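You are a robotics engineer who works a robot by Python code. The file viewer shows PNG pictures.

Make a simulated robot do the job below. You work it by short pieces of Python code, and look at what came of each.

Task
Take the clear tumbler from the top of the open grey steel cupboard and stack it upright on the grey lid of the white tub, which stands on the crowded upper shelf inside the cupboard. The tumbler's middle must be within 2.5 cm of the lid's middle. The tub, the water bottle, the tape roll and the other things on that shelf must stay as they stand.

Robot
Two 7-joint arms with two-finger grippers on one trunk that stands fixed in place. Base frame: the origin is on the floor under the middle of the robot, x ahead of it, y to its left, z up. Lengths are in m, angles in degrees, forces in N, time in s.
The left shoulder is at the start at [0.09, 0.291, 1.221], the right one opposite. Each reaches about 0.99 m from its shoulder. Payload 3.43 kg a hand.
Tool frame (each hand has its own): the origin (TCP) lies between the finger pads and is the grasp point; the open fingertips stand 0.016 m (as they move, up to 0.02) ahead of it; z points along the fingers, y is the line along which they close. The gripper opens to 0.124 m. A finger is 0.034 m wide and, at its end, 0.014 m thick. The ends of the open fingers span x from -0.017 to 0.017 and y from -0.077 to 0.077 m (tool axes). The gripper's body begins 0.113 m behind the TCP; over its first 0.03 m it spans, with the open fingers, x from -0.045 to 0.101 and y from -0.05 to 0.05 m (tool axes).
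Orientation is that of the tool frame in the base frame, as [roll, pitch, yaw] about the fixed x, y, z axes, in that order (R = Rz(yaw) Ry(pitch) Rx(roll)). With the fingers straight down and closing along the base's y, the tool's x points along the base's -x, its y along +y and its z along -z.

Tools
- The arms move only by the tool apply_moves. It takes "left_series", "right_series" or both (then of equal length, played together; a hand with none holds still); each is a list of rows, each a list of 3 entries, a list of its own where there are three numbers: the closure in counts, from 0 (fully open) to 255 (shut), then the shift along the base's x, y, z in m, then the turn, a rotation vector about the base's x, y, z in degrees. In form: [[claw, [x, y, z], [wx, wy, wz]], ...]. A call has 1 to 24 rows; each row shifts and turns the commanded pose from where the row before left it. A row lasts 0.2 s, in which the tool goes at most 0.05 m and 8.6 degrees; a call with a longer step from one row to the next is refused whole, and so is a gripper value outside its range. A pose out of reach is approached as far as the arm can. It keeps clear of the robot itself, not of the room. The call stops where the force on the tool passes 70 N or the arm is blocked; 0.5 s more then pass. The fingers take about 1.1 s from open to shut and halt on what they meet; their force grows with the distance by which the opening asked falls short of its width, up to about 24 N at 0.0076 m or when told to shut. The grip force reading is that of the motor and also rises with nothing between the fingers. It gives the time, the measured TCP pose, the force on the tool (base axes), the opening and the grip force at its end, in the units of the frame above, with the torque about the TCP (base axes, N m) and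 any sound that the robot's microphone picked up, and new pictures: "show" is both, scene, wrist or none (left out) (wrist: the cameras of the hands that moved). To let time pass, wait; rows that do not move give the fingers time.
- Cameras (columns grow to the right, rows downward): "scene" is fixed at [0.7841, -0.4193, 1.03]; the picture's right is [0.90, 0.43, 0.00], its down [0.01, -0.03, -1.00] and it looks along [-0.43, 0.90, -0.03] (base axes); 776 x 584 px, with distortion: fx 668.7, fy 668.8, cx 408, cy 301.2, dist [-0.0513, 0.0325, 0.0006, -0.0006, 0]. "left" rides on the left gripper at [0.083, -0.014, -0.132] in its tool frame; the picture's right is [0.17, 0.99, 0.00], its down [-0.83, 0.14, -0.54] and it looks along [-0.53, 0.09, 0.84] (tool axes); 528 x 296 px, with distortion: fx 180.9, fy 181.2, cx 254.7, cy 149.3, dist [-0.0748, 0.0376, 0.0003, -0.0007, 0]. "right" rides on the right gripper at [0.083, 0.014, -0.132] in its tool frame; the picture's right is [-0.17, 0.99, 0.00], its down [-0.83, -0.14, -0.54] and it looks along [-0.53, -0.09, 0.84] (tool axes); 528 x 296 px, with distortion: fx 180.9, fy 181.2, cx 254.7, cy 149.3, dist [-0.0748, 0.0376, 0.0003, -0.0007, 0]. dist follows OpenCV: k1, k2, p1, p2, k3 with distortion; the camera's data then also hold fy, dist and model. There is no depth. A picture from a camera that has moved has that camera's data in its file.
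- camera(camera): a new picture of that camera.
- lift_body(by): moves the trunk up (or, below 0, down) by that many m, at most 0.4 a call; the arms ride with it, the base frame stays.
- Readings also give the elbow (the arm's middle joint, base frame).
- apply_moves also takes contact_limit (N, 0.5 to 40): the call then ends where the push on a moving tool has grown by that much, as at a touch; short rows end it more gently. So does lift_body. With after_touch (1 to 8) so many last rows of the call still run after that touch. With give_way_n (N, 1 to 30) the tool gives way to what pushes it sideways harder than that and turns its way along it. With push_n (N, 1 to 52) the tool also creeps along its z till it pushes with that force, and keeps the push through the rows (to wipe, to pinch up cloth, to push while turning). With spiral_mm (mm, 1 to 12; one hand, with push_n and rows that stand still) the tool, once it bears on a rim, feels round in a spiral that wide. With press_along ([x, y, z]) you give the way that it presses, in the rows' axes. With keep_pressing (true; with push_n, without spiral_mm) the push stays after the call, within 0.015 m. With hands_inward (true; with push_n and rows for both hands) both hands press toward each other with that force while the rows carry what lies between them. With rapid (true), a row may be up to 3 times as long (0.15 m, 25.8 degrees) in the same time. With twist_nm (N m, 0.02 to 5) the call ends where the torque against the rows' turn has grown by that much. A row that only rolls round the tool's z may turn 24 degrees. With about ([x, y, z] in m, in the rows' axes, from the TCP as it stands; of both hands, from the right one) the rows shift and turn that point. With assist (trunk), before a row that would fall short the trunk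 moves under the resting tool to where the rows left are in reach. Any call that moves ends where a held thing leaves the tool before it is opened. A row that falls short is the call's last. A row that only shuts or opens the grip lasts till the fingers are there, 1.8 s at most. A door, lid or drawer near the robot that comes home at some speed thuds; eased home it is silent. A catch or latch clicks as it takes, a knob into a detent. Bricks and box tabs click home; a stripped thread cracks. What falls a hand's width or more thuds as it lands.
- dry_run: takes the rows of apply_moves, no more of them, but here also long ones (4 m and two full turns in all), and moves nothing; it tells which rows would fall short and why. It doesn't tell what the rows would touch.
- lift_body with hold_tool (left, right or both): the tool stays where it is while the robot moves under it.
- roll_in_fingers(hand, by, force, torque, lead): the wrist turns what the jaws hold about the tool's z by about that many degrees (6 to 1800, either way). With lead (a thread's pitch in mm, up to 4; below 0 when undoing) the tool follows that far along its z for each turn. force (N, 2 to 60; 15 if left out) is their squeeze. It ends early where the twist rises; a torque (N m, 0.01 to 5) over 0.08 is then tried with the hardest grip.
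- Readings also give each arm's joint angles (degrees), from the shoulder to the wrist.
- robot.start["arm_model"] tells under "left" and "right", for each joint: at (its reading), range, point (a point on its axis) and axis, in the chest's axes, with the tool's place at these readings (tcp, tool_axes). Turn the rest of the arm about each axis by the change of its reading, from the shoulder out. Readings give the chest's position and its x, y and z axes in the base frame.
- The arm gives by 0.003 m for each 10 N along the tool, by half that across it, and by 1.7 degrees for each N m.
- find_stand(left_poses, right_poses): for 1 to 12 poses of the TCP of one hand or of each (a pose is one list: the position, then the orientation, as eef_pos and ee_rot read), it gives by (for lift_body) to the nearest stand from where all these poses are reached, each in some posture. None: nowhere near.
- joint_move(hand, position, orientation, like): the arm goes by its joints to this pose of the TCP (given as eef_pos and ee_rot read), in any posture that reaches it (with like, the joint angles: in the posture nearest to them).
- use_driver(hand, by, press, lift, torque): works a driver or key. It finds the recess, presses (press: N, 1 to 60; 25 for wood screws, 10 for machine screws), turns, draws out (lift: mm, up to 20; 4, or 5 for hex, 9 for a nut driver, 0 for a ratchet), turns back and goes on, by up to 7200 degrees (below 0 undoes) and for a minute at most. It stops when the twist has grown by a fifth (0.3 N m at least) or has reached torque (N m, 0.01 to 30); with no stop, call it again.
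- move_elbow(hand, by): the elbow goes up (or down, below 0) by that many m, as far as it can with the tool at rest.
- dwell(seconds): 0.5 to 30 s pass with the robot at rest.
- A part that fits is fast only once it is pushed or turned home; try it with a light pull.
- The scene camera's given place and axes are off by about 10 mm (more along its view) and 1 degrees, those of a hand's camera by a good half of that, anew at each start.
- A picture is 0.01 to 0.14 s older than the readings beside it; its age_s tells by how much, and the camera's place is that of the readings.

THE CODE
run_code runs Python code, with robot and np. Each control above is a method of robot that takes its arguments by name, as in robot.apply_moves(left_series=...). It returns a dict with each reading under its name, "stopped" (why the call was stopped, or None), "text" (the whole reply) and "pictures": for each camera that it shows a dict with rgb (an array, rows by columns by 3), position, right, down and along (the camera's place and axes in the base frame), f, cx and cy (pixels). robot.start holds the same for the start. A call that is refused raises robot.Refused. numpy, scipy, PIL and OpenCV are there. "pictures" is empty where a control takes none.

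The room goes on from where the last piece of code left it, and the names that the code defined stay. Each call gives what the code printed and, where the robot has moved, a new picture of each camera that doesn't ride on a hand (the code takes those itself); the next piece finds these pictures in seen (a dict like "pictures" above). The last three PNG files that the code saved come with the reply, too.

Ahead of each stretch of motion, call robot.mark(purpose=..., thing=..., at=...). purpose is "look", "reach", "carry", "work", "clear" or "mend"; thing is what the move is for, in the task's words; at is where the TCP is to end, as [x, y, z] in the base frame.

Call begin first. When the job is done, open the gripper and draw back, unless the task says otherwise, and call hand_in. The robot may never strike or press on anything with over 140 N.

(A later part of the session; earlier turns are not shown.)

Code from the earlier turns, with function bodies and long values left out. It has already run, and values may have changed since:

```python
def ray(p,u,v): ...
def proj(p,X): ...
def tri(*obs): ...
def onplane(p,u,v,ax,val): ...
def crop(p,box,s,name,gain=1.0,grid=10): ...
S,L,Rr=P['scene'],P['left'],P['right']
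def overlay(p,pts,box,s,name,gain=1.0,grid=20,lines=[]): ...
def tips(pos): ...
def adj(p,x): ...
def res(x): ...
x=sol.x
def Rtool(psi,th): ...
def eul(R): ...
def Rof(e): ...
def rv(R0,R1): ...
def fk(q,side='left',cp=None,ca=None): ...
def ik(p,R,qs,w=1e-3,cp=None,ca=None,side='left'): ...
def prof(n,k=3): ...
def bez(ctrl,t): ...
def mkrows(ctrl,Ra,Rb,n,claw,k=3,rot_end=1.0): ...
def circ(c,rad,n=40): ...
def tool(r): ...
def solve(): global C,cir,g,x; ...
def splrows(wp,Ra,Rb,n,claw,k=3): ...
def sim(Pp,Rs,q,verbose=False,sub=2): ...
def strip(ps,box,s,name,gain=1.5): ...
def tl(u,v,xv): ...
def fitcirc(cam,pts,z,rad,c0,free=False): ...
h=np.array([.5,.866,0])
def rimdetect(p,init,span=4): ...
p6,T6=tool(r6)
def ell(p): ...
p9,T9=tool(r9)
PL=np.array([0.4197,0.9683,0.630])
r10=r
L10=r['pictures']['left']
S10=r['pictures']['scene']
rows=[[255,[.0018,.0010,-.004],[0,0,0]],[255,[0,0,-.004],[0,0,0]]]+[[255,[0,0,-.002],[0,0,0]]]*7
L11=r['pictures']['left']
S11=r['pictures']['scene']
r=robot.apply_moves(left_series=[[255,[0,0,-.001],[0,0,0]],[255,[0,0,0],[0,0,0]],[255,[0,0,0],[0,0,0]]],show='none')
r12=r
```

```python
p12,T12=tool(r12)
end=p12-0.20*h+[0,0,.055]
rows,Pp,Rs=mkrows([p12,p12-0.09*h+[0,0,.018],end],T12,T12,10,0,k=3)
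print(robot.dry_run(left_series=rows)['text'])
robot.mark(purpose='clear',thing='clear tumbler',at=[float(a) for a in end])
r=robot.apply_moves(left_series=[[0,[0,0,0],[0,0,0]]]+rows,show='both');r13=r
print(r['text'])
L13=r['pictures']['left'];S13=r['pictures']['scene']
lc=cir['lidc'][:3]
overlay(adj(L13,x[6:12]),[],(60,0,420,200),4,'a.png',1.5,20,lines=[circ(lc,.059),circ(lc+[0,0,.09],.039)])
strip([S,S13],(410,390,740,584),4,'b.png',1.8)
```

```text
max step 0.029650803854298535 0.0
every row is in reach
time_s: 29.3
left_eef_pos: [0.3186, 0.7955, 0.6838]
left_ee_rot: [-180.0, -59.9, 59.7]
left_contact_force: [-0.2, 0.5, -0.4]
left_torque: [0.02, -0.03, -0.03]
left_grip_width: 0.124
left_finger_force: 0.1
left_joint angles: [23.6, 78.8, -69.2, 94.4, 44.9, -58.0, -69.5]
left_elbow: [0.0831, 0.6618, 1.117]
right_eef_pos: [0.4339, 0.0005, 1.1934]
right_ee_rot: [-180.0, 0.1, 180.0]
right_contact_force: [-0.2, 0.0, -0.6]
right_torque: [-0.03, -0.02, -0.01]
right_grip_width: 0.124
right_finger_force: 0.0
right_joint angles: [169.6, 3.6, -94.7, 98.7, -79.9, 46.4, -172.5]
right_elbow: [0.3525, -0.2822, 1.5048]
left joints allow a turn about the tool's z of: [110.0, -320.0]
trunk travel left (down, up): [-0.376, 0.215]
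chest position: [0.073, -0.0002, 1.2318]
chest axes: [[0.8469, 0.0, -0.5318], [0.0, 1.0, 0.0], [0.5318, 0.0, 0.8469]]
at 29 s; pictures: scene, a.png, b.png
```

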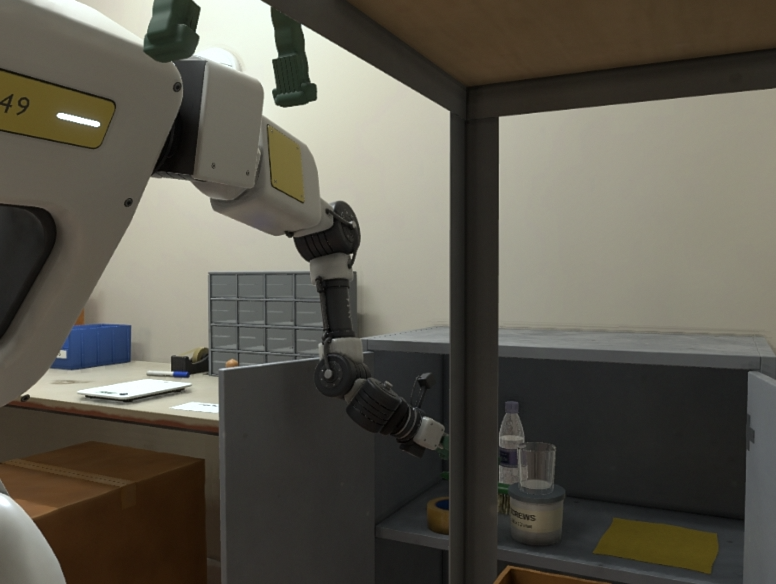

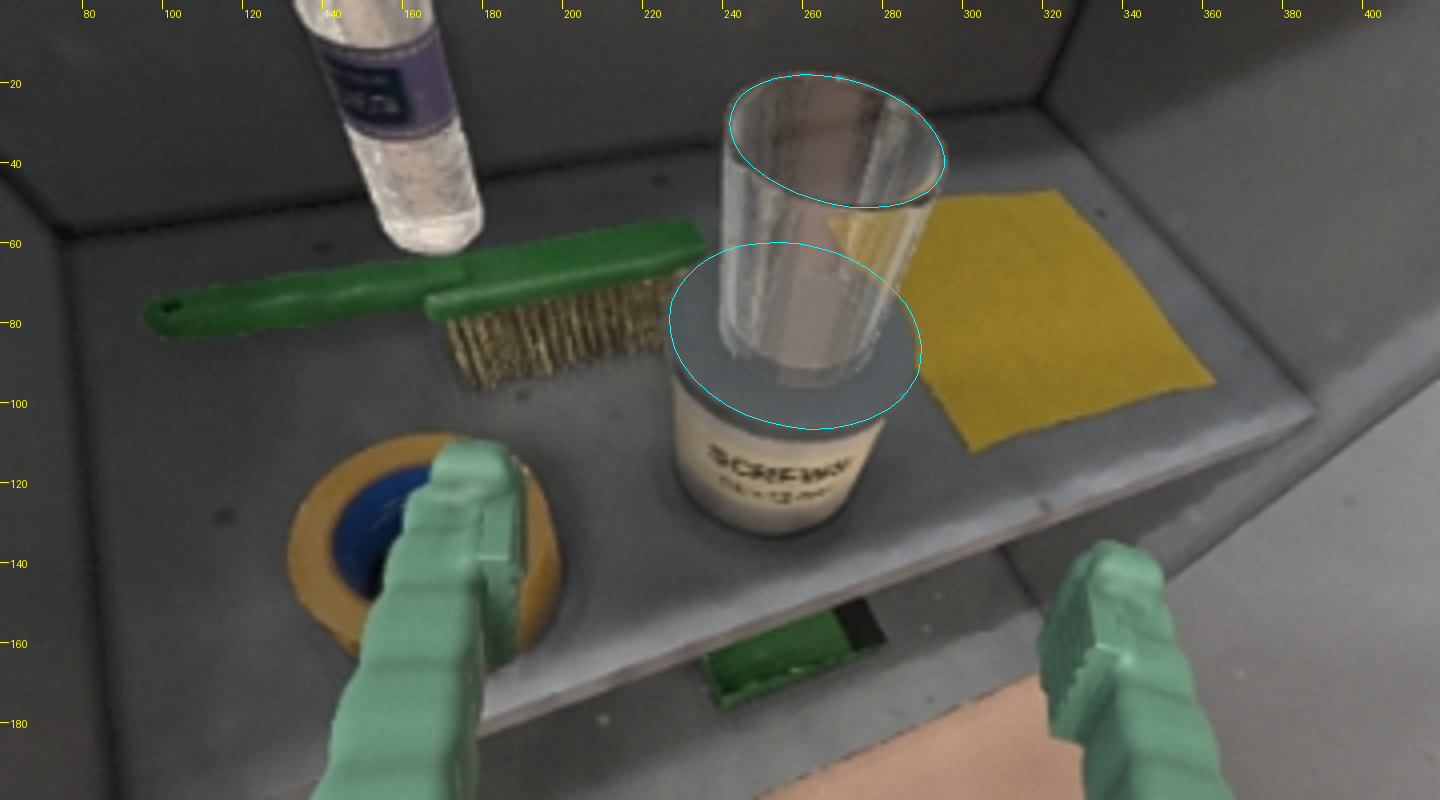

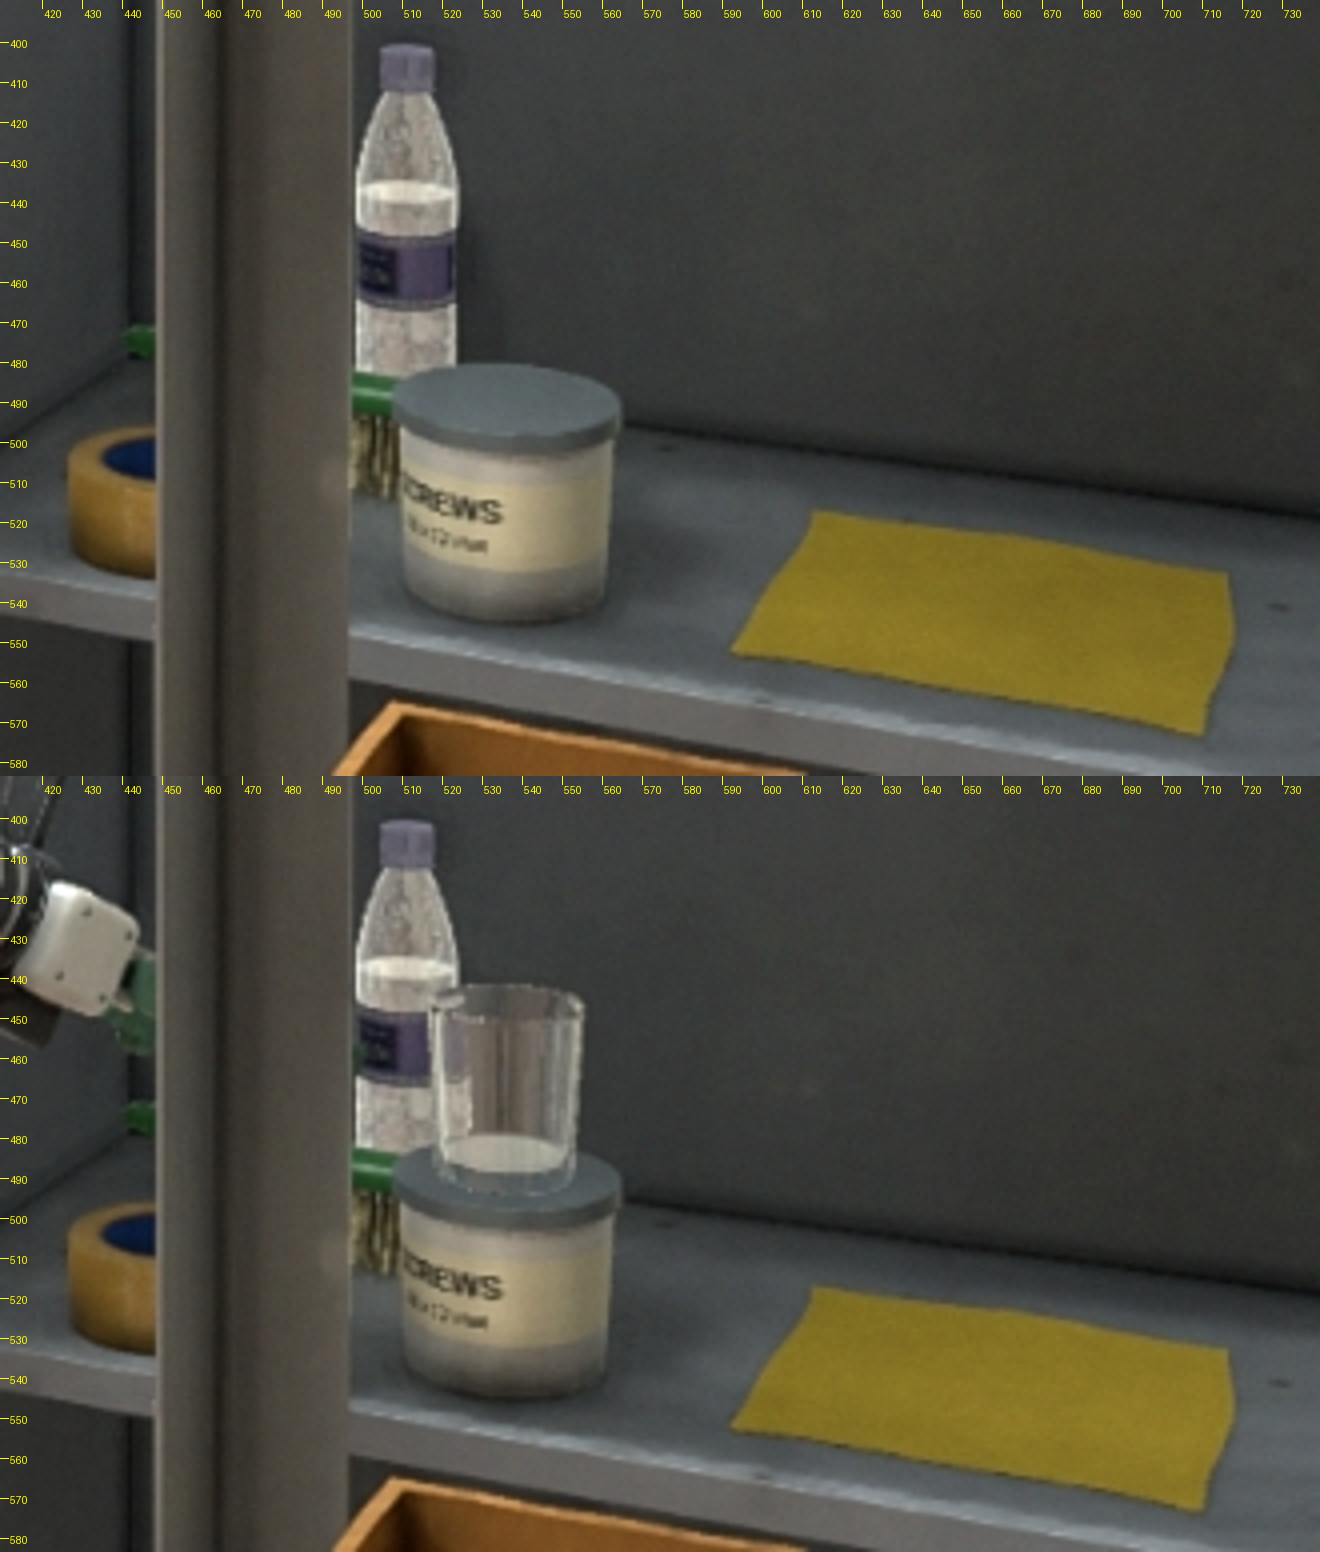

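Request:
hand_in()

```text
Handed in.
```

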